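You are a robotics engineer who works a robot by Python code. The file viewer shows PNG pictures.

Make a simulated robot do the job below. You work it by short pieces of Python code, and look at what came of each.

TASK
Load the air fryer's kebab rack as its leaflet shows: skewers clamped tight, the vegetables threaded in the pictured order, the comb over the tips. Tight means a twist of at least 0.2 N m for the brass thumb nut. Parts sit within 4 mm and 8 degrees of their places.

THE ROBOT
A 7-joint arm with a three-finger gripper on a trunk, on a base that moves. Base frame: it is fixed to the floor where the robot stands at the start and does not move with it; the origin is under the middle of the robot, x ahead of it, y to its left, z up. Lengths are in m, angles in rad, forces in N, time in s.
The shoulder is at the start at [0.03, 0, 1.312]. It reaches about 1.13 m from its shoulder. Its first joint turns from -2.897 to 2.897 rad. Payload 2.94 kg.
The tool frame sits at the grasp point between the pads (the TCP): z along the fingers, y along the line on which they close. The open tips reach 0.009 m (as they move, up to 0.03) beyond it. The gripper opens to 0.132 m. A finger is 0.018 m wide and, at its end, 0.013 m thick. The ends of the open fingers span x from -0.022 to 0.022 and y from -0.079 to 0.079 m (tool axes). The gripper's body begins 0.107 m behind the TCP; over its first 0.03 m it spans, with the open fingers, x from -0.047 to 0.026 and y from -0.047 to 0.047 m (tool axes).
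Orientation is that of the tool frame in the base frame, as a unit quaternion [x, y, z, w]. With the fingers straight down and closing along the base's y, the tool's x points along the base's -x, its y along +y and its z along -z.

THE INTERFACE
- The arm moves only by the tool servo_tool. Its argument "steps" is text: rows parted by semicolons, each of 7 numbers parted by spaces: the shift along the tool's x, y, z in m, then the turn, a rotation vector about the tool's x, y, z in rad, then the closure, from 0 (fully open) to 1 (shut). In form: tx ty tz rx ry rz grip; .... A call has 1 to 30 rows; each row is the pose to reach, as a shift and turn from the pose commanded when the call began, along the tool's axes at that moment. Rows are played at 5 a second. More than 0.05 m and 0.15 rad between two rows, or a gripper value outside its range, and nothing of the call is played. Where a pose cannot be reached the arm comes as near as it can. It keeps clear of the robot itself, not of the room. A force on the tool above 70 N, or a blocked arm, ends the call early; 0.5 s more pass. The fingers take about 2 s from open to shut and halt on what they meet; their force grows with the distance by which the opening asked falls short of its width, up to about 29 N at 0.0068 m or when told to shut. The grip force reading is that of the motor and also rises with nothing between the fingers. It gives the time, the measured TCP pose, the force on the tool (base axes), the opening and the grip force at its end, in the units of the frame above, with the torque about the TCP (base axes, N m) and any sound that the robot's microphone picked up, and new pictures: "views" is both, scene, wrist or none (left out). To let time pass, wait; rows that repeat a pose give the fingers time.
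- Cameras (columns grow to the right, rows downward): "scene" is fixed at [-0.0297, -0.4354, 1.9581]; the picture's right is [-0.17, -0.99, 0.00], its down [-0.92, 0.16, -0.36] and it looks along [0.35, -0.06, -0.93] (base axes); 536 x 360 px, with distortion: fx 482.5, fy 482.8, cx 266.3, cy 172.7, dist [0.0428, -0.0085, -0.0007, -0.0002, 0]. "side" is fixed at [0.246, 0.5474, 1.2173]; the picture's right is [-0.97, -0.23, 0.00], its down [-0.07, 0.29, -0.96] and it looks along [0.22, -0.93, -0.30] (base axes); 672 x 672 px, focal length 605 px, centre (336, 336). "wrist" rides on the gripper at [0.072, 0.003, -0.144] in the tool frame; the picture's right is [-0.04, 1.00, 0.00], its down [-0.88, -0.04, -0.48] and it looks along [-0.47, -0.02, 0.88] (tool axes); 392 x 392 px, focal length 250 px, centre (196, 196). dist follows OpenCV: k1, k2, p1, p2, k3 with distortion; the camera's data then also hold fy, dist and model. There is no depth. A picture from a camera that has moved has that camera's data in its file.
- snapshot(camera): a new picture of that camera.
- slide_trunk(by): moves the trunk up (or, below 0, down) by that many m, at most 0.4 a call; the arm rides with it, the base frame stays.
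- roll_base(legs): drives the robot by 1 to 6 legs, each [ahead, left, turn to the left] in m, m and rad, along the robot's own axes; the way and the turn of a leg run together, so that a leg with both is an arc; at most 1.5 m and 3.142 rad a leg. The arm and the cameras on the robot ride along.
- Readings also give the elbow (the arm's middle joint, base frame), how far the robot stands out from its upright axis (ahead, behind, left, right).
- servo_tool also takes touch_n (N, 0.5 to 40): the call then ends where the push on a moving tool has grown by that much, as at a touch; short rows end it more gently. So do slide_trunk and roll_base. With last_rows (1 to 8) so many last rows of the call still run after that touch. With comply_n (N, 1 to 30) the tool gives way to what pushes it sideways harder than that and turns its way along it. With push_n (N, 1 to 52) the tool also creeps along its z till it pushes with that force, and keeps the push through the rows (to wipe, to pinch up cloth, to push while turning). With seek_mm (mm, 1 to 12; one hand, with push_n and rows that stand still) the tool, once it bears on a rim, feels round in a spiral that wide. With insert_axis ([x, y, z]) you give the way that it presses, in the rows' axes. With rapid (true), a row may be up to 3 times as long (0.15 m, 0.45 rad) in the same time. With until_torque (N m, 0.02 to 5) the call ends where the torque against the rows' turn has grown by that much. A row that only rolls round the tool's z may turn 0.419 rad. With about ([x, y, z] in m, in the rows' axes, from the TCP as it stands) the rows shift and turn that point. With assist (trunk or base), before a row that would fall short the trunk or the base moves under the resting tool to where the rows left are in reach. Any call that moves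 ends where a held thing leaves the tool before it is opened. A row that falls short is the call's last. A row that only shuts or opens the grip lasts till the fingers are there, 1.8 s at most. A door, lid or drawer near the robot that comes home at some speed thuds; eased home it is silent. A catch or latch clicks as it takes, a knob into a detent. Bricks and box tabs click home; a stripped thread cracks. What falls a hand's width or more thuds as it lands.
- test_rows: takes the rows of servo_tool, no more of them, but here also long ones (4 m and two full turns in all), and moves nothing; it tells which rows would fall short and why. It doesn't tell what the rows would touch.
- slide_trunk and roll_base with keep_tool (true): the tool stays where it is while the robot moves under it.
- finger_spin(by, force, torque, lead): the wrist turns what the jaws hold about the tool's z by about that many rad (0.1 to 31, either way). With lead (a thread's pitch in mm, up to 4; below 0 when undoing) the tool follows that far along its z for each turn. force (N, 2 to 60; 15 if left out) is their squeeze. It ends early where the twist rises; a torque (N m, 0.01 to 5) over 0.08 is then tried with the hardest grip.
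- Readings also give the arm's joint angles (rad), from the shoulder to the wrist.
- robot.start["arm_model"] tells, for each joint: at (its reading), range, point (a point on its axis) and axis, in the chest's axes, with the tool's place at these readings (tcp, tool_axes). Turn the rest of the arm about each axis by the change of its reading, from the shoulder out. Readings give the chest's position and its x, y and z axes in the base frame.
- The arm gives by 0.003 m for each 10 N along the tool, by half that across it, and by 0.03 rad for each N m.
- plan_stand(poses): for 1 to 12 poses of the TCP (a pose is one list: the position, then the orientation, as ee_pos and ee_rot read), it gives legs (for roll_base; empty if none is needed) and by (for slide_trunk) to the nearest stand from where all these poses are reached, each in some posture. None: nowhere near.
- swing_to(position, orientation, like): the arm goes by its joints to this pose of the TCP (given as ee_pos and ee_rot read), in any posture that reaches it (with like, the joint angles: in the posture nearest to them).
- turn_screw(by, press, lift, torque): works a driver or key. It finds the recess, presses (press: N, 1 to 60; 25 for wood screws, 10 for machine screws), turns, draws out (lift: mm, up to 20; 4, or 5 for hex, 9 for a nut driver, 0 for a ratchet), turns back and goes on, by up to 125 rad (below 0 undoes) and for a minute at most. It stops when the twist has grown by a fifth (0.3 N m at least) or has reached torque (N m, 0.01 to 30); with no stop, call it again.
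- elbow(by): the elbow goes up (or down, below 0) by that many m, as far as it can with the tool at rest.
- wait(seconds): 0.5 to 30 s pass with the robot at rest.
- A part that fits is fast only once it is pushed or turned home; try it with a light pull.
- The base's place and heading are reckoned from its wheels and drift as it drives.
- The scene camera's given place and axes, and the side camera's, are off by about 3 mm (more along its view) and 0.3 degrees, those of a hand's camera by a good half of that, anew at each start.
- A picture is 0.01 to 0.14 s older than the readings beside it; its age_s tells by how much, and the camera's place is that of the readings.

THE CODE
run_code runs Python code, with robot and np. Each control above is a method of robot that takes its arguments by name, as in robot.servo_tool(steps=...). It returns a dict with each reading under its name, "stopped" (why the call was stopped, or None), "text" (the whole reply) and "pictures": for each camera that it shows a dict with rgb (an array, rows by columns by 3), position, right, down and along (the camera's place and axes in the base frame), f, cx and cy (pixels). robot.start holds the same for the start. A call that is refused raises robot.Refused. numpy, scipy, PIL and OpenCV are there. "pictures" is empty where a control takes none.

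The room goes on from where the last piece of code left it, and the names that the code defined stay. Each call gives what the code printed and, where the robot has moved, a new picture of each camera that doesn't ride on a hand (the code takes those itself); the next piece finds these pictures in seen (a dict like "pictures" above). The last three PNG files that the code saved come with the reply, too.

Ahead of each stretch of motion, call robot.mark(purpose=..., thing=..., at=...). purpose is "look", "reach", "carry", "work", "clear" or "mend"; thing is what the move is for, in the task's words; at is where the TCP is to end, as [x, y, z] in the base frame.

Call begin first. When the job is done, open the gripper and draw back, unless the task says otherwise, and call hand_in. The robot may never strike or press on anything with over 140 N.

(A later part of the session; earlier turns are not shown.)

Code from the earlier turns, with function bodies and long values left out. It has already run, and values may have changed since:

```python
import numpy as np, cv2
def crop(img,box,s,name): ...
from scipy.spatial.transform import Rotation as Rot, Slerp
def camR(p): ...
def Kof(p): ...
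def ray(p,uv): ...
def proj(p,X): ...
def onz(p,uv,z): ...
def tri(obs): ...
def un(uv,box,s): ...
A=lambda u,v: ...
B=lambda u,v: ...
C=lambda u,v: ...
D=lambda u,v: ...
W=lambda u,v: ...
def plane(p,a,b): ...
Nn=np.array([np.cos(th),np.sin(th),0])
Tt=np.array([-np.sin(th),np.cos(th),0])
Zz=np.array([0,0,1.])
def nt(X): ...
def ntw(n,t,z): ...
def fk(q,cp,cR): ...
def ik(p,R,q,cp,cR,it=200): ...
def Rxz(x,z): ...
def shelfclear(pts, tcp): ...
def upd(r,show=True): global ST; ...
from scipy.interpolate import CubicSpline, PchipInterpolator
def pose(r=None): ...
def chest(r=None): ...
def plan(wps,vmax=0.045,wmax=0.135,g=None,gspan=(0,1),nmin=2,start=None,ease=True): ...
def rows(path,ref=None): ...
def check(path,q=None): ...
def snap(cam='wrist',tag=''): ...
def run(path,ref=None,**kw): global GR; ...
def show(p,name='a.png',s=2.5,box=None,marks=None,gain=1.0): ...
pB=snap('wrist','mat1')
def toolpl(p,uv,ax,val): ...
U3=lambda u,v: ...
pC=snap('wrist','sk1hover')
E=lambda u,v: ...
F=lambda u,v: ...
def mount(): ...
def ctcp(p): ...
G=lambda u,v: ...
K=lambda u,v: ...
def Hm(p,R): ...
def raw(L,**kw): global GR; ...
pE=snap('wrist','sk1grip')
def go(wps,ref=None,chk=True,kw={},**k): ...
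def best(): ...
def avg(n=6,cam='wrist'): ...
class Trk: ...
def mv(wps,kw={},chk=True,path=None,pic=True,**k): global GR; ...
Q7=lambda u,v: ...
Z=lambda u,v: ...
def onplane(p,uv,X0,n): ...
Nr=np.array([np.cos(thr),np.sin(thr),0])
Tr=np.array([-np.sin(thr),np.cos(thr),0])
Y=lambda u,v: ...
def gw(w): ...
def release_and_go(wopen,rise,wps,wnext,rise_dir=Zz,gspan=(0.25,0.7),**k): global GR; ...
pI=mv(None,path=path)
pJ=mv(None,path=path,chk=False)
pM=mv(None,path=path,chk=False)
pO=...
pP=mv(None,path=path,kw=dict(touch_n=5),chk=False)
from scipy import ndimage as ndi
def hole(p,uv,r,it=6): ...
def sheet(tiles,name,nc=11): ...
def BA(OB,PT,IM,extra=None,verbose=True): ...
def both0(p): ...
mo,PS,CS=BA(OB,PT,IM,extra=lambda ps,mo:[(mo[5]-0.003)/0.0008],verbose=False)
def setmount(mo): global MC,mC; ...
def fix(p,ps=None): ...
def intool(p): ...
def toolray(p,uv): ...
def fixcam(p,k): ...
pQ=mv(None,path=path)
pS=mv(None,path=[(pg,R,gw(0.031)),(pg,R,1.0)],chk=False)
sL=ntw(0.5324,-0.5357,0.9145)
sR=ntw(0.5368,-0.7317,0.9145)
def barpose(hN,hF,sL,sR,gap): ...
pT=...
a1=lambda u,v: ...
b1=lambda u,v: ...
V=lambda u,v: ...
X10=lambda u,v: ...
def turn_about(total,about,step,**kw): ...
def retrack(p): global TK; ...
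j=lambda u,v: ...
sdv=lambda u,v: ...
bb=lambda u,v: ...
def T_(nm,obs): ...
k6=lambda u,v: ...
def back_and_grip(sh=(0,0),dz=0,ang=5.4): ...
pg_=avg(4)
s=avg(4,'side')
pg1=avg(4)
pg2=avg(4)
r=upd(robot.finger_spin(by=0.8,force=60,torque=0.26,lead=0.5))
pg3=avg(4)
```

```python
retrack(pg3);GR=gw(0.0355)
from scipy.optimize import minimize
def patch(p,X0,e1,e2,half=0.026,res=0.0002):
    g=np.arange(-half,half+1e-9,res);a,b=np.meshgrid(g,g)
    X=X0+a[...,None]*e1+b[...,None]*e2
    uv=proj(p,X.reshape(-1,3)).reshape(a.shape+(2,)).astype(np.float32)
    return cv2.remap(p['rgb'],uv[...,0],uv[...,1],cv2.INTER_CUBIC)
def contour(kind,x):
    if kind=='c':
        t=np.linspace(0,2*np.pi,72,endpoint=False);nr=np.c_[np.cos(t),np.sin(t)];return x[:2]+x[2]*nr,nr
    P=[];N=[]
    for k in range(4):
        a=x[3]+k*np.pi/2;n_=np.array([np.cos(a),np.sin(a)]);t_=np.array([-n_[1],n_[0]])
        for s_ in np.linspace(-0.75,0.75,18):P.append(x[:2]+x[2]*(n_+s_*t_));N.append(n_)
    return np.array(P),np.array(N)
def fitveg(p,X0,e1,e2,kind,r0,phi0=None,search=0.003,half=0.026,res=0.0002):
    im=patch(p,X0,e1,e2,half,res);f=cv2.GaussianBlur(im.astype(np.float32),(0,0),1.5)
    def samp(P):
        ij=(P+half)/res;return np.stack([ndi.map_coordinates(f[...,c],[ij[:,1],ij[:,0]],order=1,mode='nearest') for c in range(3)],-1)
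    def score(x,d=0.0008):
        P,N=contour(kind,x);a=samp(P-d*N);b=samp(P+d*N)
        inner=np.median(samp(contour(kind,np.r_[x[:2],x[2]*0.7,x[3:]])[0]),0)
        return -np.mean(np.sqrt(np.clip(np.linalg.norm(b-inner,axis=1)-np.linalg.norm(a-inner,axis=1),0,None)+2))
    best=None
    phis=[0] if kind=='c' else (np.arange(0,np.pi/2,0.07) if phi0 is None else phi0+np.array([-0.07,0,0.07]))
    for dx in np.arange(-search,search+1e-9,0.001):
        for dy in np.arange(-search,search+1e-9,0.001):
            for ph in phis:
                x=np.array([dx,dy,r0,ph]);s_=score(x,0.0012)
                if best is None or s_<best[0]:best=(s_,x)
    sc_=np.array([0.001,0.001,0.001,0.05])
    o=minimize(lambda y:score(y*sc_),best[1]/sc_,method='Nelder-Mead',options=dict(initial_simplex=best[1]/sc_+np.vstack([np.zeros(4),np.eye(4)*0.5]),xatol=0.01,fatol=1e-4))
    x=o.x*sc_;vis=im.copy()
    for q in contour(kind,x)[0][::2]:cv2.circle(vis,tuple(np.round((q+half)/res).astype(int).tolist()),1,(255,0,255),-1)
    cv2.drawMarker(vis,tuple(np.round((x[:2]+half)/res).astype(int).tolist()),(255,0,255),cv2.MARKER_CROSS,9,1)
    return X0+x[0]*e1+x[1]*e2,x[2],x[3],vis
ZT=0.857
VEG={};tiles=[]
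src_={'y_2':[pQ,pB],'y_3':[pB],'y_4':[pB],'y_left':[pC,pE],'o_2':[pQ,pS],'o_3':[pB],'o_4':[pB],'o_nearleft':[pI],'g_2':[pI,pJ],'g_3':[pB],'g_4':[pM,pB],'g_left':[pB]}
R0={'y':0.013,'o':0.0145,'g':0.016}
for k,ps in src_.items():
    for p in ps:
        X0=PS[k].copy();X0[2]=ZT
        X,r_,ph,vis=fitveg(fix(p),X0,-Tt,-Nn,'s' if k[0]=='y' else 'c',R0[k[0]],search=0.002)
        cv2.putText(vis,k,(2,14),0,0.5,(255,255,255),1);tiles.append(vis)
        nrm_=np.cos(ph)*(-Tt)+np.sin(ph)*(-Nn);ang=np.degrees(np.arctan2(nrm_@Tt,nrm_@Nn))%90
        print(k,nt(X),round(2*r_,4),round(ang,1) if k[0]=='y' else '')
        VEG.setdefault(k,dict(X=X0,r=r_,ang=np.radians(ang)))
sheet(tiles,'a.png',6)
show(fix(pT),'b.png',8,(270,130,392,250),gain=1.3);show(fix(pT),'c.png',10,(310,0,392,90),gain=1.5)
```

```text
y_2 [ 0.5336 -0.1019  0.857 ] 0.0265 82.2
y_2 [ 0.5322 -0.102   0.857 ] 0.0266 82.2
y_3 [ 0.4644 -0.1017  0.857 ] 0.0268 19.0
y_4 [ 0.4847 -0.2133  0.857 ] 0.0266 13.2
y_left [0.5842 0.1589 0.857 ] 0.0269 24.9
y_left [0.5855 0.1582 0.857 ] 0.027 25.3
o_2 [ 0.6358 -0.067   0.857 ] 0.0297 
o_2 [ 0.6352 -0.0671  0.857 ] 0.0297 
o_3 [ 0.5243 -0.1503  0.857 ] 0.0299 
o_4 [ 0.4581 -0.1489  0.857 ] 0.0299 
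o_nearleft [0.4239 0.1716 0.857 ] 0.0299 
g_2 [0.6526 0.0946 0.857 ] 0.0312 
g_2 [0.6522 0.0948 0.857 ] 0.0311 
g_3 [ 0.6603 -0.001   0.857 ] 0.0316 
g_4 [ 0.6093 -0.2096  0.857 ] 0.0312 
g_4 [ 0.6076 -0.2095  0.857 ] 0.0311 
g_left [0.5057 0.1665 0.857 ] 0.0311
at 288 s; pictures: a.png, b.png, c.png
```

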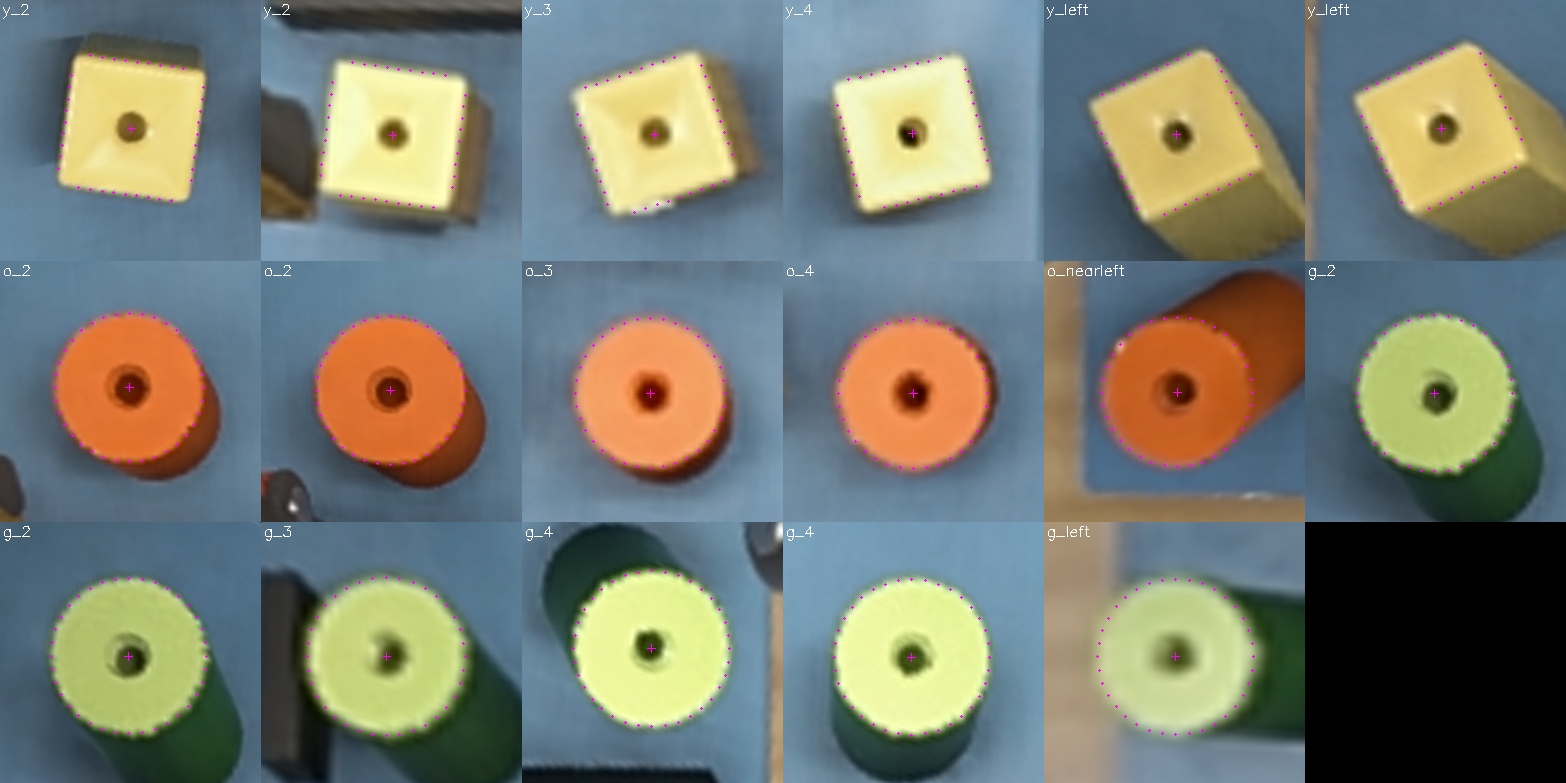

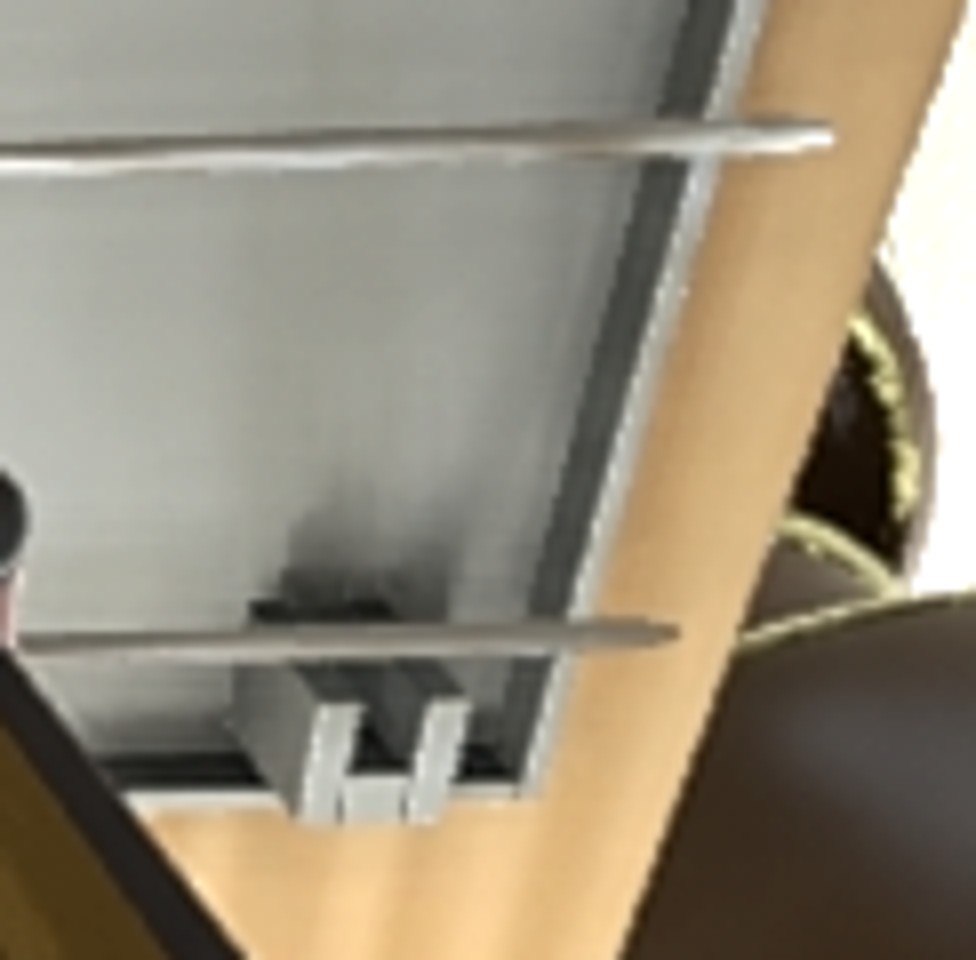

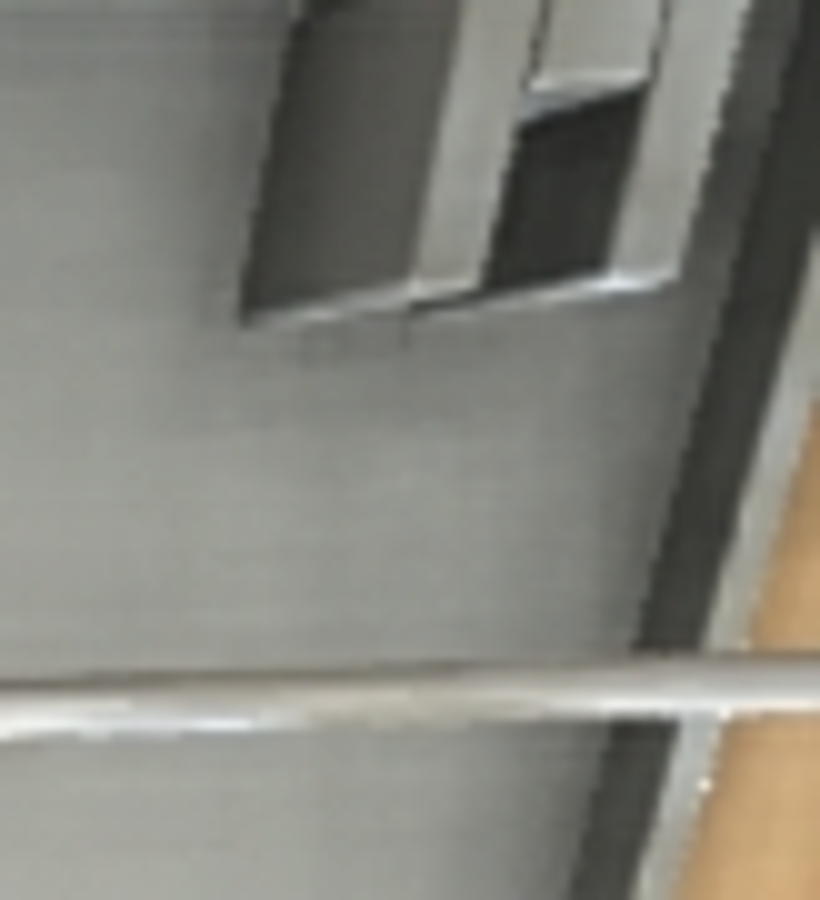

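```python
s=avg(8,'side');sS=fixcam(s,'sd');show(s,'a.png',12,(455,290,565,365))
s2=avg(8,'scene');show(s2,'b.png',10,(325,180,450,290))
```

```text
at 288 s; pictures: a.png, b.png
```

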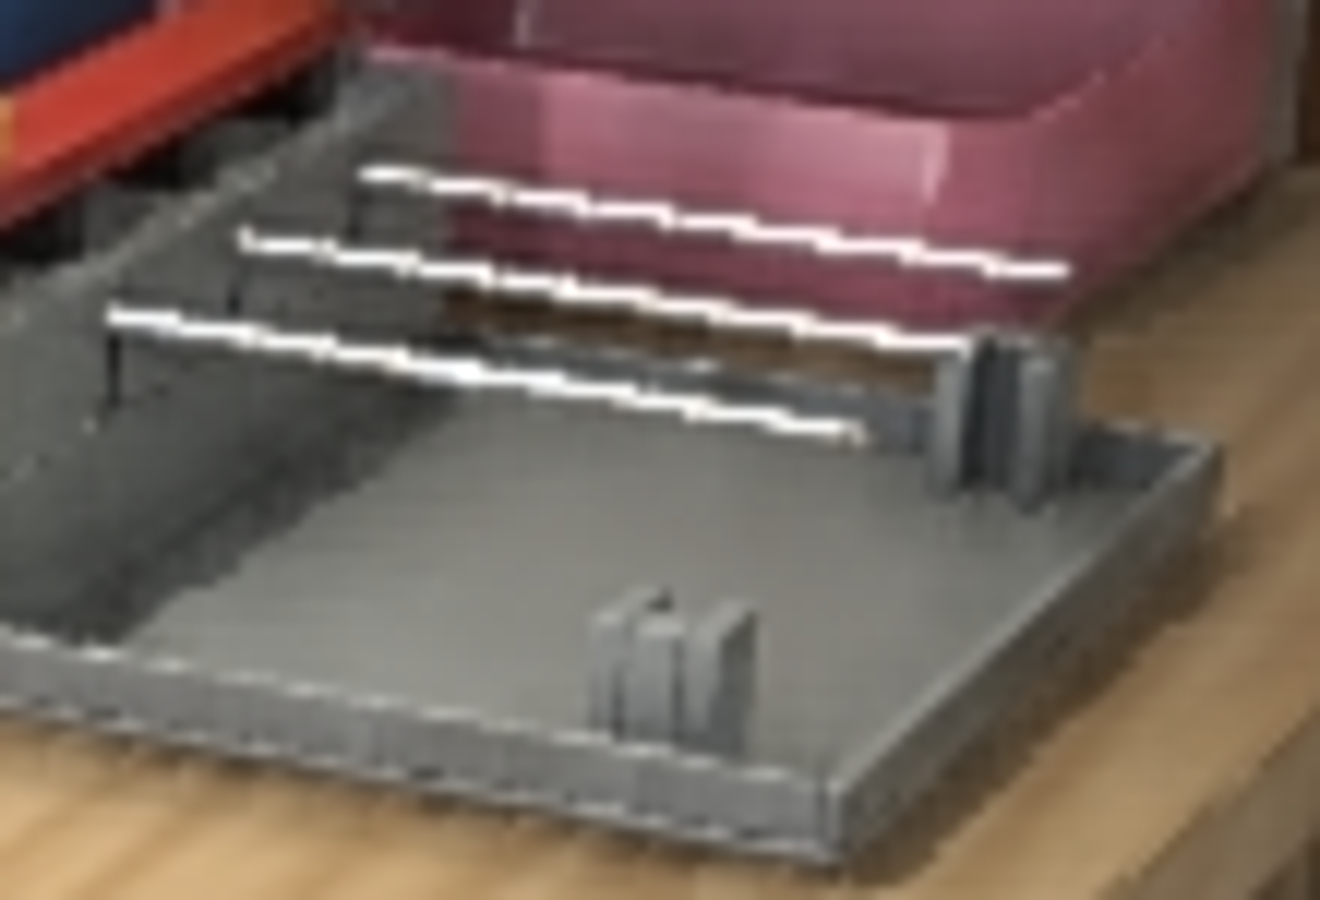

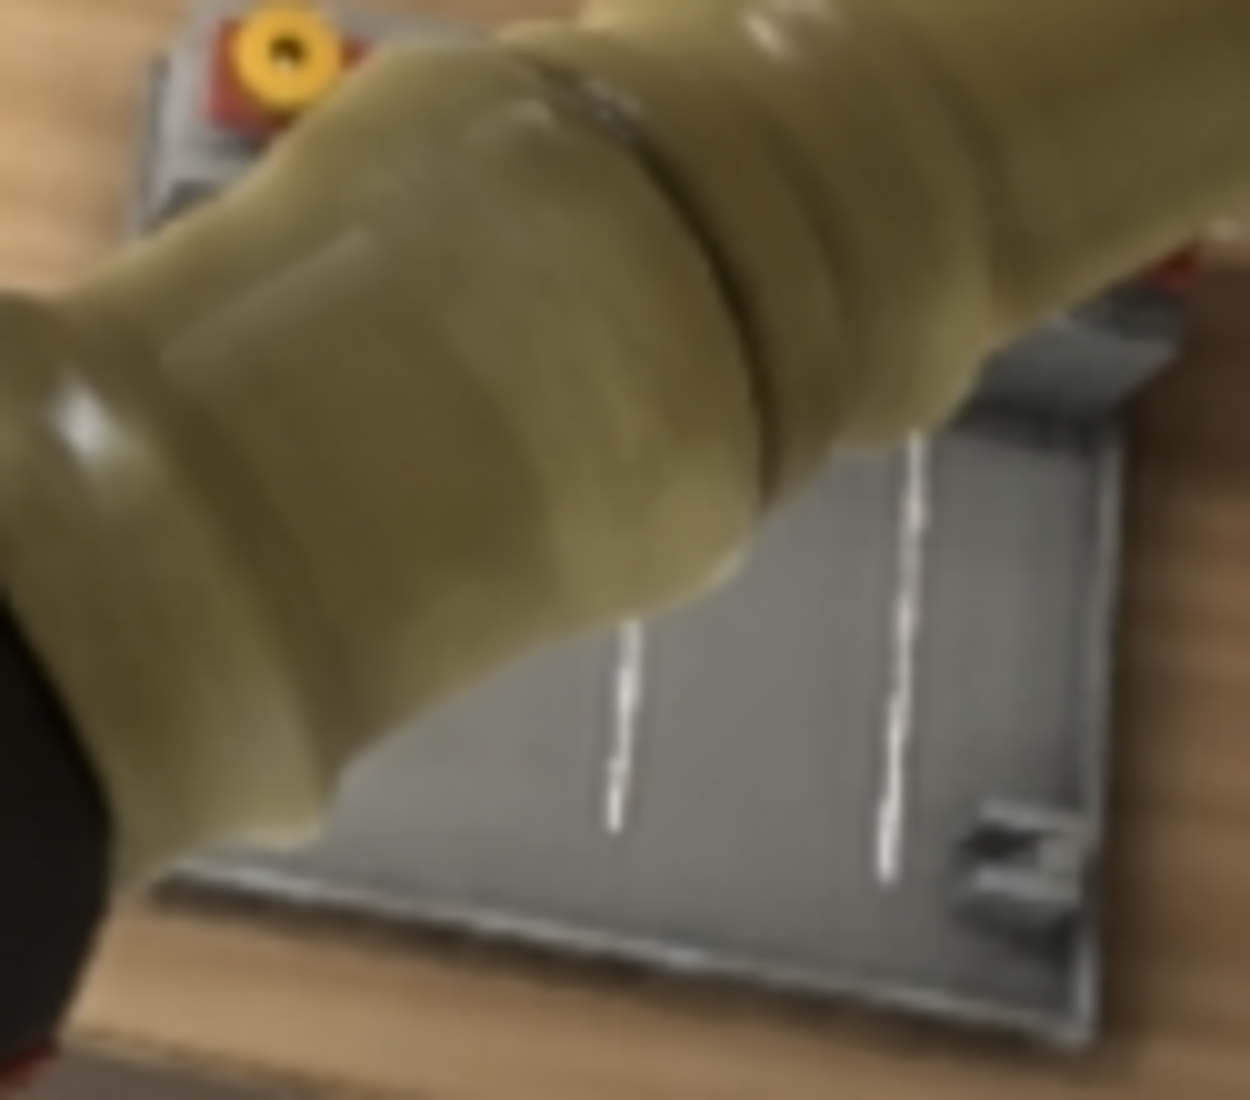

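```python
sC=fixcam(s2,'sc');cT=fix(pT)
a12=lambda u,v:un((u,v),(455,290),12);b10=lambda u,v:un((u,v),(325,180),10);t8=lambda u,v:un((u,v),(270,130),8);t10=lambda u,v:un((u,v),(310,0),10)
tipL=T_('tipL',[(sS,a12(868,436)),(cT,t8(681,632))])
tipM=T_('tipM',[(sS,a12(975,352)),(cT,t8(833,134)),(sC,b10(614,832))])
tipR=T_('tipR',[(sS,a12(1072,272)),(sC,b10(885,886))])
T_('sockL front inner top',[(sS,a12(757,603)),(cT,t8(470,700))])
T_('sockL back outer top',[(sS,a12(592,620)),(cT,t8(298,824))])
T_('sockR front inner top',[(sS,a12(1050,365)),(cT,t10(678,274))])
T_('sockR back inner top',[(sS,a12(940,350)),(cT,t10(412,290))])
def rk(X):X=np.array(X)-(sL+sR)/2*[1,1,0];return np.array([X@Nr,X@Tr,X[2]])
def rkw(a,b,z):return (sL+sR)/2*[1,1,0]+a*Nr+b*Tr+z*Zz
for nm,X in dict(tipL=tipL,tipM=tipM,tipR=tipR,FL=PS['FL'],FR=PS['FR']).items():print(nm,rk(X))
for uv in [(112,318),(242,240),(362,173)]:pass
for uv,b_ in zip([(112,318),(242,240),(362,173)],(0.062,0,-0.062)):print('root',rk(onplane(sS,a12(*uv),rkw(0,b_,0),Tr)))
for uv,b_ in zip([(868,436),(975,352),(1072,272)],(0.062,0,-0.062)):print('tip',rk(onplane(sS,a12(*uv),rkw(0,b_,0),Tr)))
for uv in [(318,703),(360,702),(428,700),(470,700),(345,775),(408,774)]:print('sockL',rk(onz(cT,t8(*uv),0.852)))
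for uv in [(412,290),(485,285),(610,276),(678,274),(533,80),(650,75)]:print('sockR',rk(onz(cT,t10(*uv),0.852)))
```

```text
tipL [ 0.3771 -0.5743  0.8775] [0.0015 0.0015]
tipM [ 0.3795 -0.6373  0.8775] [0.0013 0.0018 0.001 ]
tipR [ 0.3811 -0.6973  0.8772] [0.0003 0.0003]
sockL front inner top [ 0.3852 -0.5485  0.8533] [0.0011 0.0011]
sockL back outer top [ 0.4049 -0.5264  0.8526] [0.0014 0.0014]
sockR front inner top [ 0.3898 -0.7258  0.8526] [0.0017 0.0017]
sockR back inner top [ 0.41   -0.7251  0.8523] [0.0015 0.0015]
tipL [-0.1562  0.0627  0.8775]
tipM [-0.1551 -0.0004  0.8775]
tipR [-0.1548 -0.0604  0.8772]
FL [-0.0222  0.1148  0.8871]
FR [-0.0196 -0.1178  0.8839]
root [-0.0215  0.062   0.8766]
root [-0.0215  0.      0.8771]
root [-0.0214 -0.062   0.8765]
tip [-0.1546  0.062   0.8765]
tip [-0.1546  0.      0.8765]
tip [-0.1541 -0.062   0.8768]
sockL [-0.1282  0.0889  0.852 ]
sockL [-0.1341  0.089   0.852 ]
sockL [-0.1437  0.0889  0.852 ]
sockL [-0.1496  0.0891  0.852 ]
sockL [-0.1344  0.1016  0.852 ]
sockL [-0.1434  0.1017  0.852 ]
sockR [-0.1282 -0.0893  0.852 ]
sockR [-0.1339 -0.0895  0.852 ]
sockR [-0.1436 -0.0897  0.852 ]
sockR [-0.1489 -0.0897  0.852 ]
sockR [-0.1339 -0.1025  0.852 ]
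sockR [-0.1428 -0.1025  0.852 ]
at 288 s; pictures: none, as the robot has not moved
```

```python
show(pP,'a.png',14,(132,252,222,328),gain=1.5)
show(pO,'b.png',14,(132,238,222,312),gain=1.5)
show(pT,'c.png',10,(0,0,60,110),gain=1.7)
```

```text
at 288 s; pictures: a.png, b.png, c.png
```

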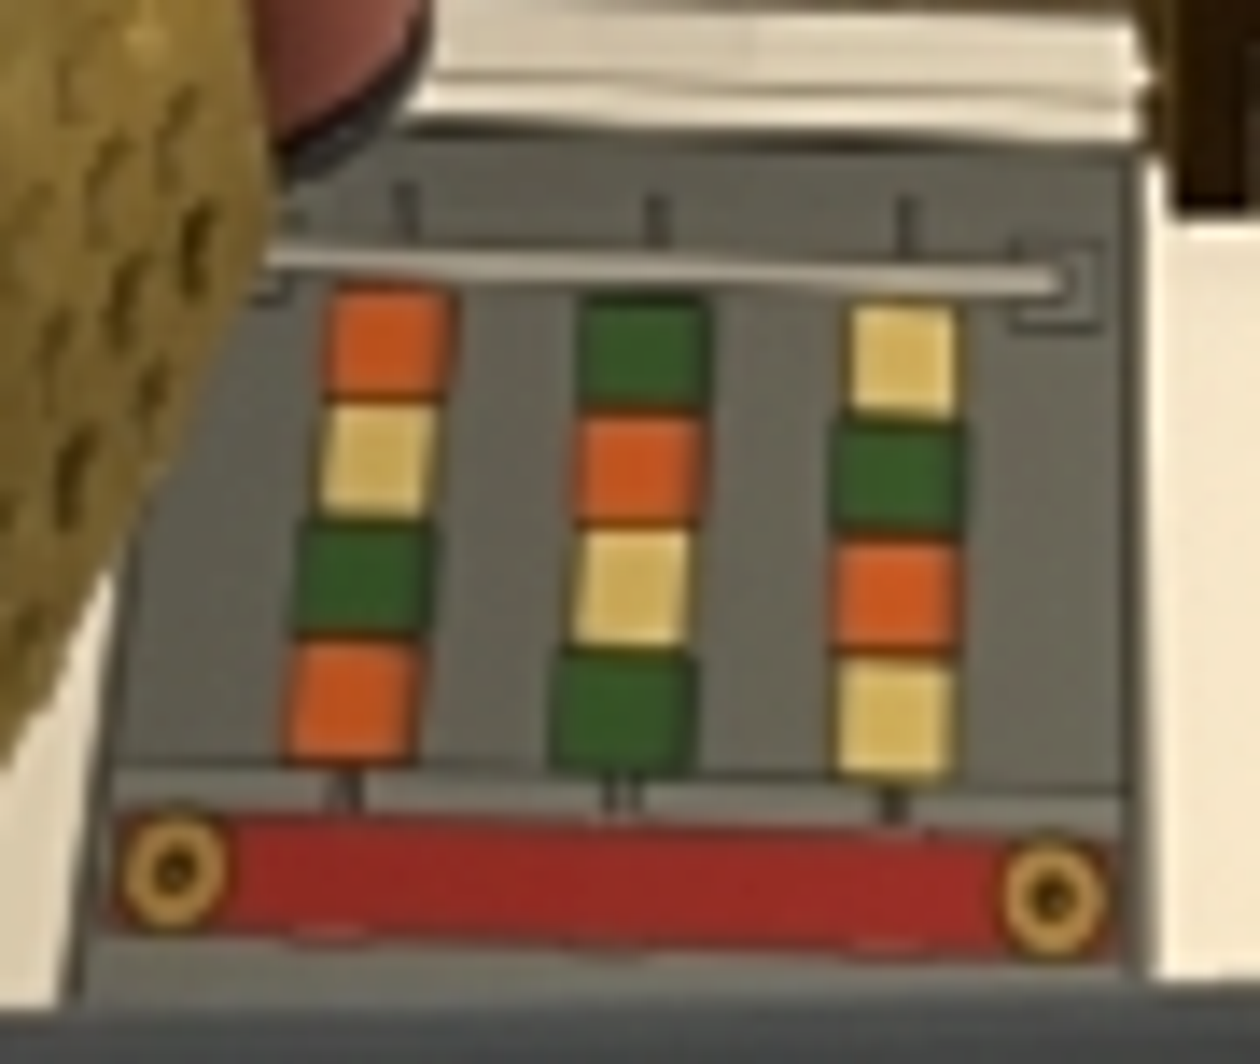

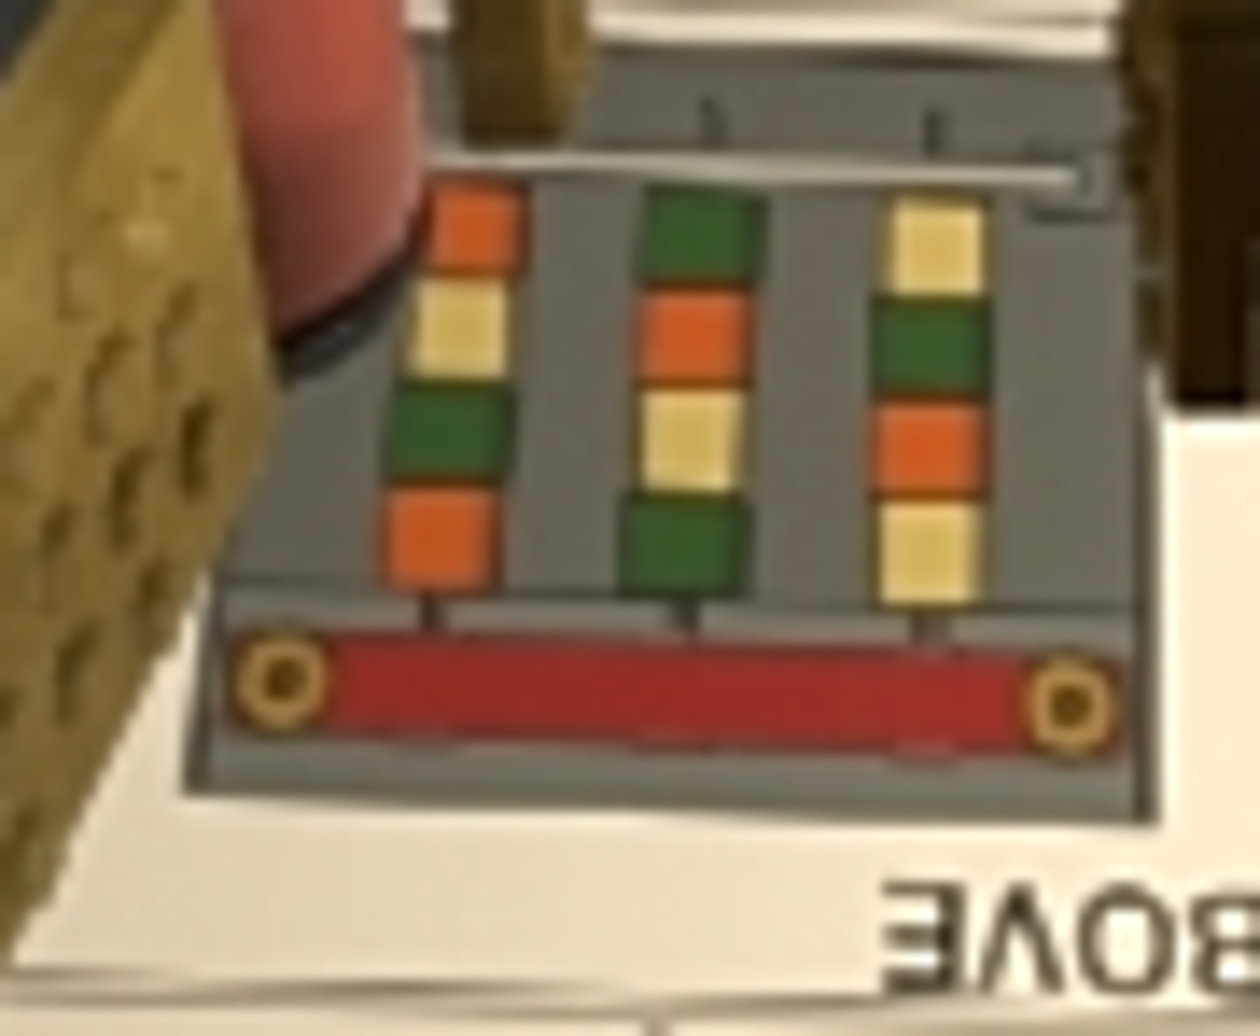

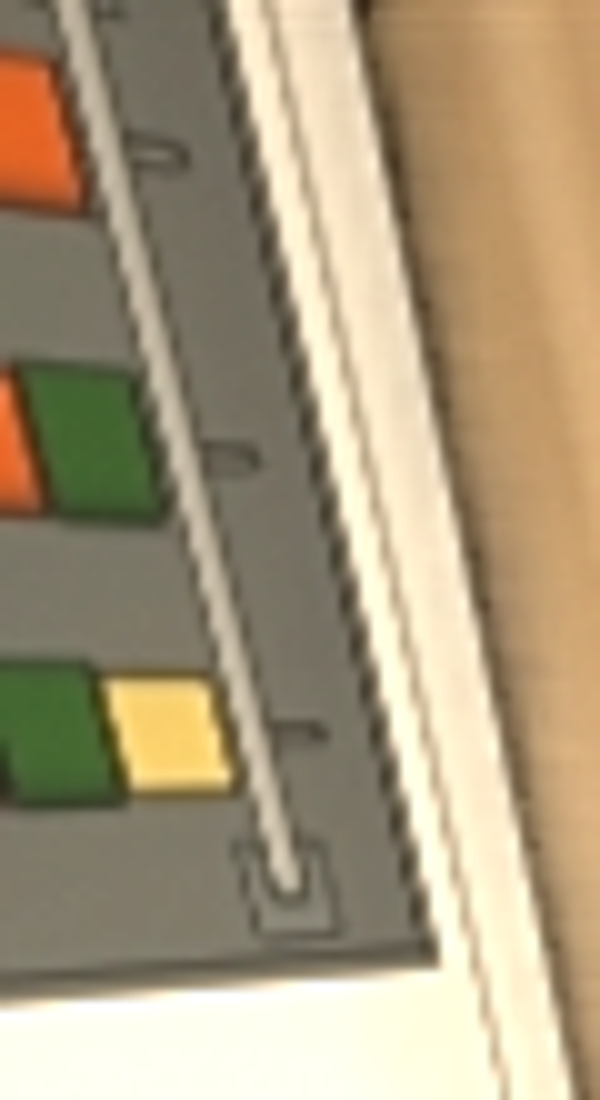

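```python
srcp=np.float32([(175,868),(1053,895),(405,183),(657,192),(906,198),(1068,284),(655,272),(345,768),(622,775),(890,783)])
dstp=np.float32([(0,-.098),(0,.098),(-.155,-.062),(-.155,0),(-.155,.062),(-.1388,.099),(-.1388,0),(-.0215,-.062),(-.0215,0),(-.0215,.062)])
Hh,_=cv2.findHomography(srcp,dstp*1000,0)
mp_=lambda L:cv2.perspectiveTransform(np.float32(L).reshape(-1,1,2),Hh).reshape(-1,2).round(1)
print(mp_(srcp).tolist())
print('left',mp_([(893,783),(895,655),(898,538),(901,420),(903,303)]).tolist())
print('mid',mp_([(622,775),(628,649),(634,526),(640,410),(645,295)]).tolist())
print('right',mp_([(348,768),(358,640),(370,520),(382,399),(393,285)]).tolist())
print('widths',mp_([(836,720),(952,720),(832,595),(962,595),(832,480),(968,480)]).tolist())
# heights of the real pieces from the side camera
sv=lambda u,v:un((u,v),(190,440),8)
show(s,'a.png',8,(140,435,300,535))
```

```text
[[0.6000000238418579, -97.9000015258789], [0.20000000298023224, 98.5999984741211], [-155.6999969482422, -61.400001525878906], [-155.8000030517578, -0.30000001192092896], [-156.6999969482422, 60.29999923706055], [-137.3000030517578, 100.19999694824219], [-136.39999389648438, 0.5], [-21.600000381469727, -62.29999923706055], [-22.100000381469727, 0.20000000298023224], [-22.299999237060547, 61.099998474121094]]
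left [[-22.399999618530273, 61.79999923706055], [-50.20000076293945, 61.29999923706055], [-76.4000015258789, 61.099998474121094], [-103.5, 60.900001525878906], [-131.1999969482422, 60.5]]
mid [[-22.100000381469727, 0.20000000298023224], [-49.400001525878906, -0.20000000298023224], [-76.9000015258789, -0.699999988079071], [-103.5999984741211, -1.0], [-130.8000030517578, -1.600000023841858]]
right [[-21.600000381469727, -61.70000076293945], [-49.29999923706055, -62.20000076293945], [-76.0999984741211, -62.099998474121094], [-103.9000015258789, -62.0], [-130.89999389648438, -61.900001525878906]]
widths [[-35.5, 48.29999923706055], [-36.400001525878906, 74.80000305175781], [-63.0, 46.20000076293945], [-64.0, 76.4000015258789], [-89.0, 45.099998474121094], [-90.19999694824219, 77.19999694824219]]
at 288 s; pictures: a.png
```

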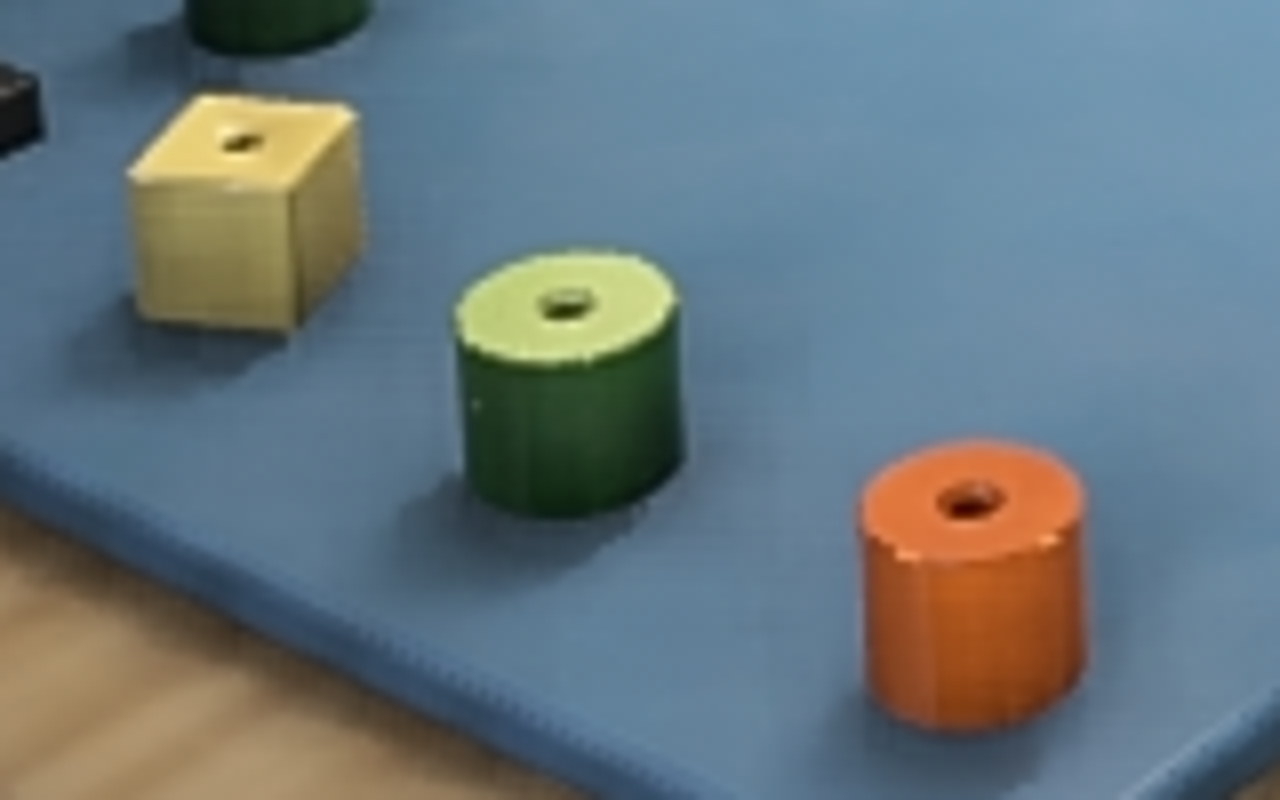

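```python
sv=lambda u,v:un((u,v),(140,435),8)
for nm,tp_,bt in [('cube',(292,192),(294,335)),('cubeL',(130,178),(138,320)),('green',(556,365),(560,519)),('orange',(968,561),(972,735))]:
    Xb=onz(sS,sv(*bt),0.832);o,d=ray(sS,sv(*tp_));t_=np.linalg.norm(Xb[:2]-o[:2])/np.linalg.norm(d[:2]);print(nm,(o+t_*d)[2]-0.832)
```

```text
cube 0.024269260808664206
cubeL 0.024303256457203548
green 0.02484107816969372
orange 0.026531127032516588
at 288 s; pictures: none, as the robot has not moved
```

```python
AL=np.radians(12);ZT=0.858;HV=0.026
DIA={'y':0.026,'o':0.0295,'g':0.031}
Rthr=Rxz(Zz,np.cos(AL)*Nr-np.sin(AL)*Zz)
def Rpick(psi):
    h=np.cos(psi)*Nn+np.sin(psi)*Tt
    return Rxz(h,-np.cos(AL)*Zz-np.sin(AL)*h)
print(Rpick(0.3).T@-Zz,Rthr.T@Nr)
CT=np.array([0.0005,0,0.024])
def fingerpts(w):
    P=[]
    for z in np.linspace(-0.10,0.030,27):
        th_=0.013 if z>0.014 else 0.019; ex=0 if z>0.014 else 0.002; y0=w/2 if z>-0.04 else w/2+(0.03-w/2)*(-0.04-z)/0.06
        for y in (y0,y0+th_/2,y0+th_):
            for x in np.linspace(-0.022-ex,0.022+ex,9):P.append((x,y,z))
            for x in np.linspace(-0.009-ex,0.009+ex,4):P.append((x,-y,z))
    for x in np.linspace(-0.047,0.026,6):
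        for y in np.linspace(-0.047,0.047,7):P.append((x,y,-0.107))
    return np.array(P)
BOX=[(0.560,0.570,-0.232,-0.071,0.847),(0.650,0.690,0.147,0.156,0.842),(0.649,0.689,0.027,0.036,0.842),(0.7228,0.745,0.010,0.171,0.848),(0.729,0.740,-0.010,0.191,0.912)]
LEFT=set(VEG)
def clearance(k,psi,w=None):
    R=Rpick(psi);Xc=VEG[k]['X'].copy();Xc[2]=0.845;w=w or DIA[k[0]]+0.013
    P=(fingerpts(w)-CT)@R.T+Xc;Pn=np.c_[P@Nn,P@Tt,P[:,2]];m=0.05
    for j in LEFT-{k}:
        s_=Pn[Pn[:,2]<ZT+0.005];c=nt(VEG[j]['X']);d=s_[:,:2]-c[:2]
        if j[0]=='y':
            a=VEG[j]['ang'];d=np.abs(d@np.array([[np.cos(a),-np.sin(a)],[np.sin(a),np.cos(a)]]))-0.0133
            m=min(m,np.linalg.norm(np.clip(d,0,None),axis=1).min())
        else:m=min(m,np.linalg.norm(d,axis=1).min()-0.0157)
    for n0,n1,t0,t1,zt in BOX:
        s_=Pn[Pn[:,2]<zt+0.005]
        if len(s_):m=min(m,np.hypot(np.clip(np.maximum(n0-s_[:,0],s_[:,0]-n1),0,None),np.clip(np.maximum(t0-s_[:,1],s_[:,1]-t1),0,None)).min())
    return m
def options(k):
    ps=VEG[k]['ang']+np.arange(-2,2)*np.pi/2 if k[0]=='y' else np.radians(np.arange(-180,180,15))
    return [(round(np.degrees(a)),round(clearance(k,a)*1000),round(np.degrees(Rot.from_matrix(Rpick(a).T@Rthr).magnitude()))) for a in ps]
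for k in VEG:print(k,options(k))
cp,cR=chest()
for b_ in (0.062,-0.062):
  for a_ in (-0.21,-0.035):
    pt=rkw(a_,b_,0.877)-Rthr@CT;q,e=ik(pt,Rthr,[1.84,0.42,0.63,1.87,1.67,1.55,0.22],cp,cR);f=fk(q,cp,cR);print(q.round(2),round(e,4),'wrist',nt(f[2][5]),'elbow',nt(f[2][3]))
```

```text
[0.2079 0.     0.9781] [ 0.2079 -0.      0.9781]
y_2 [(-98, 0, 125), (-8, -4, 90), (82, 0, 115), (172, -4, 174)]
y_3 [(-161, -7, 167), (-71, 0, 110), (19, -8, 91), (109, 13, 131)]
y_4 [(-167, 15, 172), (-77, 30, 113), (13, 15, 91), (103, 13, 127)]
y_left [(-155, 25, 163), (-65, 23, 107), (25, 33, 92), (115, 23, 134)]
o_2 [(-180, 12, 179), (-165, 13, 170), (-150, 18, 160), (-135, 26, 149), (-120, 24, 139), (-105, 26, 130), (-90, 31, 121), (-75, 30, 112), (-60, 22, 105), (-45, 15, 99), (-30, 14, 94), (-15, 14, 91), (0, 12, 90), (15, 16, 91), (30, 25, 94), (45, 35, 98), (60, 32, 104), (75, 29, 111), (90, 23, 119), (105, 14, 128), (120, 7, 138), (135, 9, 148), (150, 14, 158), (165, 14, 169)]
o_3 [(-180, 0, 179), (-165, 0, 170), (-150, 0, 160), (-135, 1, 149), (-120, 0, 139), (-105, 0, 130), (-90, 1, 121), (-75, 0, 112), (-60, 1, 105), (-45, 3, 99), (-30, 0, 94), (-15, 0, 91), (0, 0, 90), (15, 0, 91), (30, 0, 94), (45, 0, 98), (60, 0, 104), (75, 0, 111), (90, 1, 119), (105, 0, 128), (120, 0, 138), (135, 0, 148), (150, 0, 158), (165, 0, 169)]
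o_4 [(-180, 0, 179), (-165, 0, 170), (-150, 0, 160), (-135, 0, 149), (-120, 5, 139), (-105, 9, 130), (-90, 10, 121), (-75, 8, 112), (-60, 10, 105), (-45, 5, 99), (-30, 0, 94), (-15, 0, 91), (0, 0, 90), (15, 0, 91), (30, 0, 94), (45, 4, 98), (60, 3, 104), (75, 8, 111), (90, 10, 119), (105, 4, 128), (120, 0, 138), (135, 0, 148), (150, 0, 158), (165, 0, 169)]
o_nearleft [(-180, 49, 179), (-165, 50, 170), (-150, 44, 160), (-135, 35, 149), (-120, 28, 139), (-105, 26, 130), (-90, 27, 121), (-75, 24, 112), (-60, 27, 105), (-45, 34, 99), (-30, 44, 94), (-15, 50, 91), (0, 42, 90), (15, 36, 91), (30, 27, 94), (45, 20, 98), (60, 20, 104), (75, 25, 111), (90, 27, 119), (105, 24, 128), (120, 26, 138), (135, 28, 148), (150, 35, 158), (165, 42, 169)]
g_2 [(-180, 18, 179), (-165, 13, 170), (-150, 11, 160), (-135, 13, 149), (-120, 21, 139), (-105, 27, 130), (-90, 34, 121), (-75, 29, 112), (-60, 26, 105), (-45, 19, 99), (-30, 17, 94), (-15, 16, 91), (0, 18, 90), (15, 17, 91), (30, 17, 94), (45, 17, 98), (60, 20, 104), (75, 25, 111), (90, 31, 119), (105, 22, 128), (120, 16, 138), (135, 12, 148), (150, 11, 158), (165, 15, 169)]
g_3 [(-180, 0, 179), (-165, 0, 170), (-150, 0, 160), (-135, 0, 149), (-120, 0, 139), (-105, 3, 130), (-90, 11, 121), (-75, 10, 112), (-60, 2, 105), (-45, 0, 99), (-30, 0, 94), (-15, 0, 91), (0, 0, 90), (15, 0, 91), (30, 0, 94), (45, 4, 98), (60, 11, 104), (75, 14, 111), (90, 7, 119), (105, 0, 128), (120, 0, 138), (135, 0, 148), (150, 0, 158), (165, 0, 169)]
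g_4 [(-180, 16, 179), (-165, 7, 170), (-150, 1, 160), (-135, 0, 149), (-120, 0, 139), (-105, 0, 130), (-90, 4, 121), (-75, 0, 112), (-60, 0, 105), (-45, 0, 99), (-30, 1, 94), (-15, 9, 91), (0, 15, 90), (15, 19, 91), (30, 12, 94), (45, 6, 98), (60, 3, 104), (75, 2, 111), (90, 4, 119), (105, 2, 128), (120, 4, 138), (135, 7, 148), (150, 14, 158), (165, 22, 169)]
g_left [(-180, 42, 179), (-165, 36, 170), (-150, 26, 160), (-135, 19, 149), (-120, 19, 139), (-105, 19, 130), (-90, 20, 121), (-75, 18, 112), (-60, 20, 105), (-45, 28, 99), (-30, 35, 94), (-15, 42, 91), (0, 40, 90), (15, 32, 91), (30, 24, 94), (45, 15, 98), (60, 12, 104), (75, 18, 111), (90, 20, 119), (105, 17, 128), (120, 19, 138), (135, 22, 148), (150, 30, 158), (165, 36, 169)]
[1.92 0.31 0.62 1.97 1.52 1.37 0.25] 0.0 wrist [ 0.0377 -0.5822  0.9372] elbow [ 0.0359 -0.4436  1.3283]
[1.52 0.36 0.59 1.89 1.9  1.26 0.29] 0.0 wrist [ 0.2126 -0.5785  0.9372] elbow [ 0.1475 -0.4317  1.3198]
[1.92 0.51 0.5  1.68 1.48 1.38 0.45] 0.0 wrist [ 0.0403 -0.7061  0.9372] elbow [ 0.0368 -0.4921  1.2927]
[1.61 0.56 0.48 1.62 1.75 1.24 0.49] 0.0 wrist [ 0.2152 -0.7025  0.9372] elbow [ 0.14   -0.4848  1.2824]
at 288 s; pictures: none, as the robot has not moved
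```

```python
def qpick(p,R):
    cp,cR=chest();v=nt(p)-[0.03,-0.18,0];best=None
    for j7 in (-2,-1,0,1,2):
        q,e=ik(p,R,[0.37-np.arctan2(v[1],v[0]),0.2,0.48,1.55,0,0.9,j7],cp,cR)
        if e<1e-3 and abs(q[4])<1.0 and(best is None or abs(q[6])<abs(best[6])):best=q
    return best
def qthr(p,R=None):
    cp,cR=chest();return ik(p,Rthr if R is None else R,[1.9,0.4,0.55,1.85,1.5,1.37,0.3],cp,cR)[0]
def swing(start,pts,Rend,qa,qb,span,g0,g1=None,gspan=(0,1),vmax=0.045,wmax=0.135):
    """position: smooth curve through pts; orientation follows the joints from qa to qb over span (indices into pts incl. start)"""
    cp,cR=chest();p0,R0=start
    P=np.array([nt(x) for x in [p0]+list(pts)])
    s=np.r_[0,np.cumsum(np.maximum(np.linalg.norm(np.diff(P,axis=0),axis=1),1e-4))];s/=s[-1]
    f=PchipInterpolator(s,P)
    ks=np.linspace(0,1,13);Rk=[Rot.from_matrix(fk(qa+(qb-qa)*k,cp,cR)[1]).as_matrix() for k in ks];Rk[0]=R0;Rk[-1]=Rend
    sl=Slerp(ks,Rot.from_matrix(Rk))
    sa,sb=np.interp(span,np.arange(len(s)),s)
    ori=lambda u:sl(np.clip((u-sa)/(sb-sa),0,1))
    u=np.linspace(0,1,1201);pp=f(u);rr=ori(u)
    dt=np.maximum(np.linalg.norm(np.diff(pp,axis=0),axis=1)/vmax,(rr[1:]*rr[:-1].inv()).magnitude()/wmax)
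    c=np.r_[0,np.cumsum(dt+1e-9)];L=c[-1];n=int(np.ceil(L+1.3));w=np.ones(n);w[0]=0.5;w[-1]=0.35;w[-2]=0.85
    uu=np.clip(np.interp(np.cumsum(w)/w.sum()*L,c,u),0,1);pp=f(uu);rr=ori(uu).as_matrix()
    g1=g0 if g1 is None else g1
    return [(ntw(*pp[i]),rr[i],g0+(g1-g0)*np.clip(((i+1)/n-gspan[0])/(gspan[1]-gspan[0]),0,1)) for i in range(n)]
def carry_path(start,qa,pre,Rend):
    p0=start[0];a=nt(p0);b=nt(pre)
    pts=[p0+[0,0,0.05],ntw(0.5*a[0]+0.22,0.55*a[1]+0.45*b[1],0.985),pre+0.05*Tr+0.012*Nr+[0,0,0.05],pre]
    return swing(start,pts,Rend,qa,qthr(pre,Rend),(0.8,3.3),GR)
def return_path(start,qa,hov,Rend,g0,g1):
    p0=start[0];a=nt(hov);b=nt(p0)
    pts=[p0+[0,0,0.05]-0.012*Nr,ntw(0.5*a[0]+0.23,0.5*a[1]+0.5*b[1],0.99),hov+[0,0,0.035]-0.03*Tt,hov]
    return swing(start,pts,Rend,qa,qpick(hov,Rend),(0.9,3.3),g0,g1,(0.3,0.7))
HP=np.vstack([fingerpts(0.04),[[0.09,0,-0.14],[0.09,0,-0.17],[0,0,0.04]]])
def audit(path,q):
    Q=check(path,q);cp,cR=chest()
    W_=np.array([fk(x,cp,cR)[2][5] for x in Q]);sh=fk(Q[0],cp,cR)[2][1]
    print('  wrist dist min',np.linalg.norm(W_-sh,axis=1).min().round(3),'wrist z min',W_[:,2].min().round(3),'qmin',Q.min(0).round(2),'qmax',Q.max(0).round(2))
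    print('  low z',np.array([(HP@R.T+p)[:,2].min() for p,R,g in path]).round(3))
    return Q
def pickpose(k,psi,X=None):
    R=Rpick(psi);Xc=(VEG[k]['X'] if X is None else X).copy();Xc[2]=0.845;return Xc-R@CT,R
pre=rkw(-0.155-0.038-0.013,0.062,0.877)-Rthr@CT
for k,psi in [('y_4',-77),('g_4',165),('y_left',-65),('g_3',75),('o_nearleft',-90)]:
    st_=pickpose(k,np.radians(psi));qa=qpick(*st_);print(k,qa.round(2));audit(carry_path(st_,qa,pre,Rthr),qa)
```

```text
y_4 [ 0.58 -0.02  0.64  1.74  0.25  0.88 -2.18]
rows 38 shelf 0.196 ikerr 0.0 qend [1.91 0.31 0.63 1.97 1.53 1.37 0.25] maxdq [0.05 0.09 0.03 0.08 0.07 0.06 0.09]
  wrist dist min 0.379 wrist z min 0.937 qmin [ 0.58 -0.05  0.47  1.66  0.24  0.93 -2.16] qmax [1.91 0.31 0.63 2.09 1.54 1.37 0.27]
  low z [0.852 0.877 0.885 0.892 0.899 0.906 0.912 0.916 0.92  0.924 0.928 0.931 0.934 0.936 0.938 0.939 0.94  0.94  0.939 0.938 0.936 0.935 0.933 0.931 0.929 0.927
 0.925 0.923 0.921 0.919 0.917 0.915 0.913 0.907 0.901 0.892 0.865 0.854]
g_4 [ 0.42  0.1   0.56  1.67 -0.08  0.6   0.28]
rows 27 shelf 0.14 ikerr 0.0 qend [1.91 0.22 0.76 1.88 1.52 1.37 0.28] maxdq [0.08 0.09 0.04 0.09 0.12 0.1  0.05]
  wrist dist min 0.378 wrist z min 0.937 qmin [ 0.42  0.06  0.39  1.52 -0.08  0.64  0.27] qmax [1.91 0.22 0.76 2.   1.54 1.37 0.59]
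  low z [0.852 0.88  0.891 0.901 0.911 0.921 0.929 0.936 0.942 0.947 0.948 0.949 0.949 0.948 0.946 0.944 0.94  0.936 0.932 0.927 0.921 0.915 0.909 0.903 0.893 0.865
 0.854]
y_left [-0.07  0.38  0.48  1.32  0.25  0.97 -1.71]
rows 39 shelf 0.139 ikerr 0.0 qend [1.91 0.3  0.64 1.96 1.53 1.37 0.25] maxdq [0.07 0.09 0.03 0.08 0.08 0.06 0.1 ]
  wrist dist min 0.379 wrist z min 0.937 qmin [-0.07  0.01  0.42  1.3   0.25  1.01 -1.7 ] qmax [1.91 0.37 0.64 2.08 1.54 1.38 0.28]
  low z [0.852 0.88  0.888 0.896 0.904 0.91  0.915 0.919 0.923 0.926 0.929 0.932 0.934 0.936 0.938 0.939 0.94  0.94  0.939 0.939 0.938 0.937 0.937 0.936 0.935 0.933
 0.932 0.931 0.929 0.928 0.926 0.924 0.922 0.918 0.912 0.906 0.894 0.866 0.854]
g_3 [ 0.03  0.5   0.43  1.19 -0.19  1.15  2.26]
rows 24 shelf 0.116 ikerr 0.0 qend [1.91 0.11 0.93 1.77 1.51 1.37 0.33] maxdq [0.12 0.1  0.05 0.09 0.12 0.1  0.11]
  wrist dist min 0.379 wrist z min 0.937 qmin [ 0.03 -0.02  0.34  1.11 -0.19  1.18  0.33] qmax [1.91 0.52 0.93 1.9  1.52 1.51 2.25]
  low z [0.852 0.884 0.9   0.914 0.924 0.929 0.933 0.935 0.937 0.936 0.936 0.934 0.933 0.931 0.928 0.925 0.922 0.918 0.913 0.909 0.903 0.894 0.866 0.854]
o_nearleft [-0.25  0.    0.62  1.74  0.27  0.67 -1.15]
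rows 37 shelf 0.204 ikerr 0.0 qend [1.91 0.27 0.68 1.93 1.53 1.37 0.26] maxdq [0.09 0.09 0.04 0.09 0.1  0.07 0.1 ]
  wrist dist min 0.38 wrist z min 0.937 qmin [-0.25 -0.16  0.5   1.72  0.25  0.72 -1.13] qmax [1.91 0.27 0.68 2.05 1.54 1.37 0.29]
  low z [0.852 0.88  0.888 0.896 0.903 0.91  0.915 0.92  0.924 0.928 0.931 0.934 0.936 0.937 0.939 0.94  0.94  0.94  0.94  0.94  0.94  0.939 0.938 0.937 0.936 0.935
 0.933 0.931 0.929 0.927 0.924 0.919 0.912 0.905 0.894 0.866 0.854]
at 288 s; pictures: none, as the robot has not moved
```

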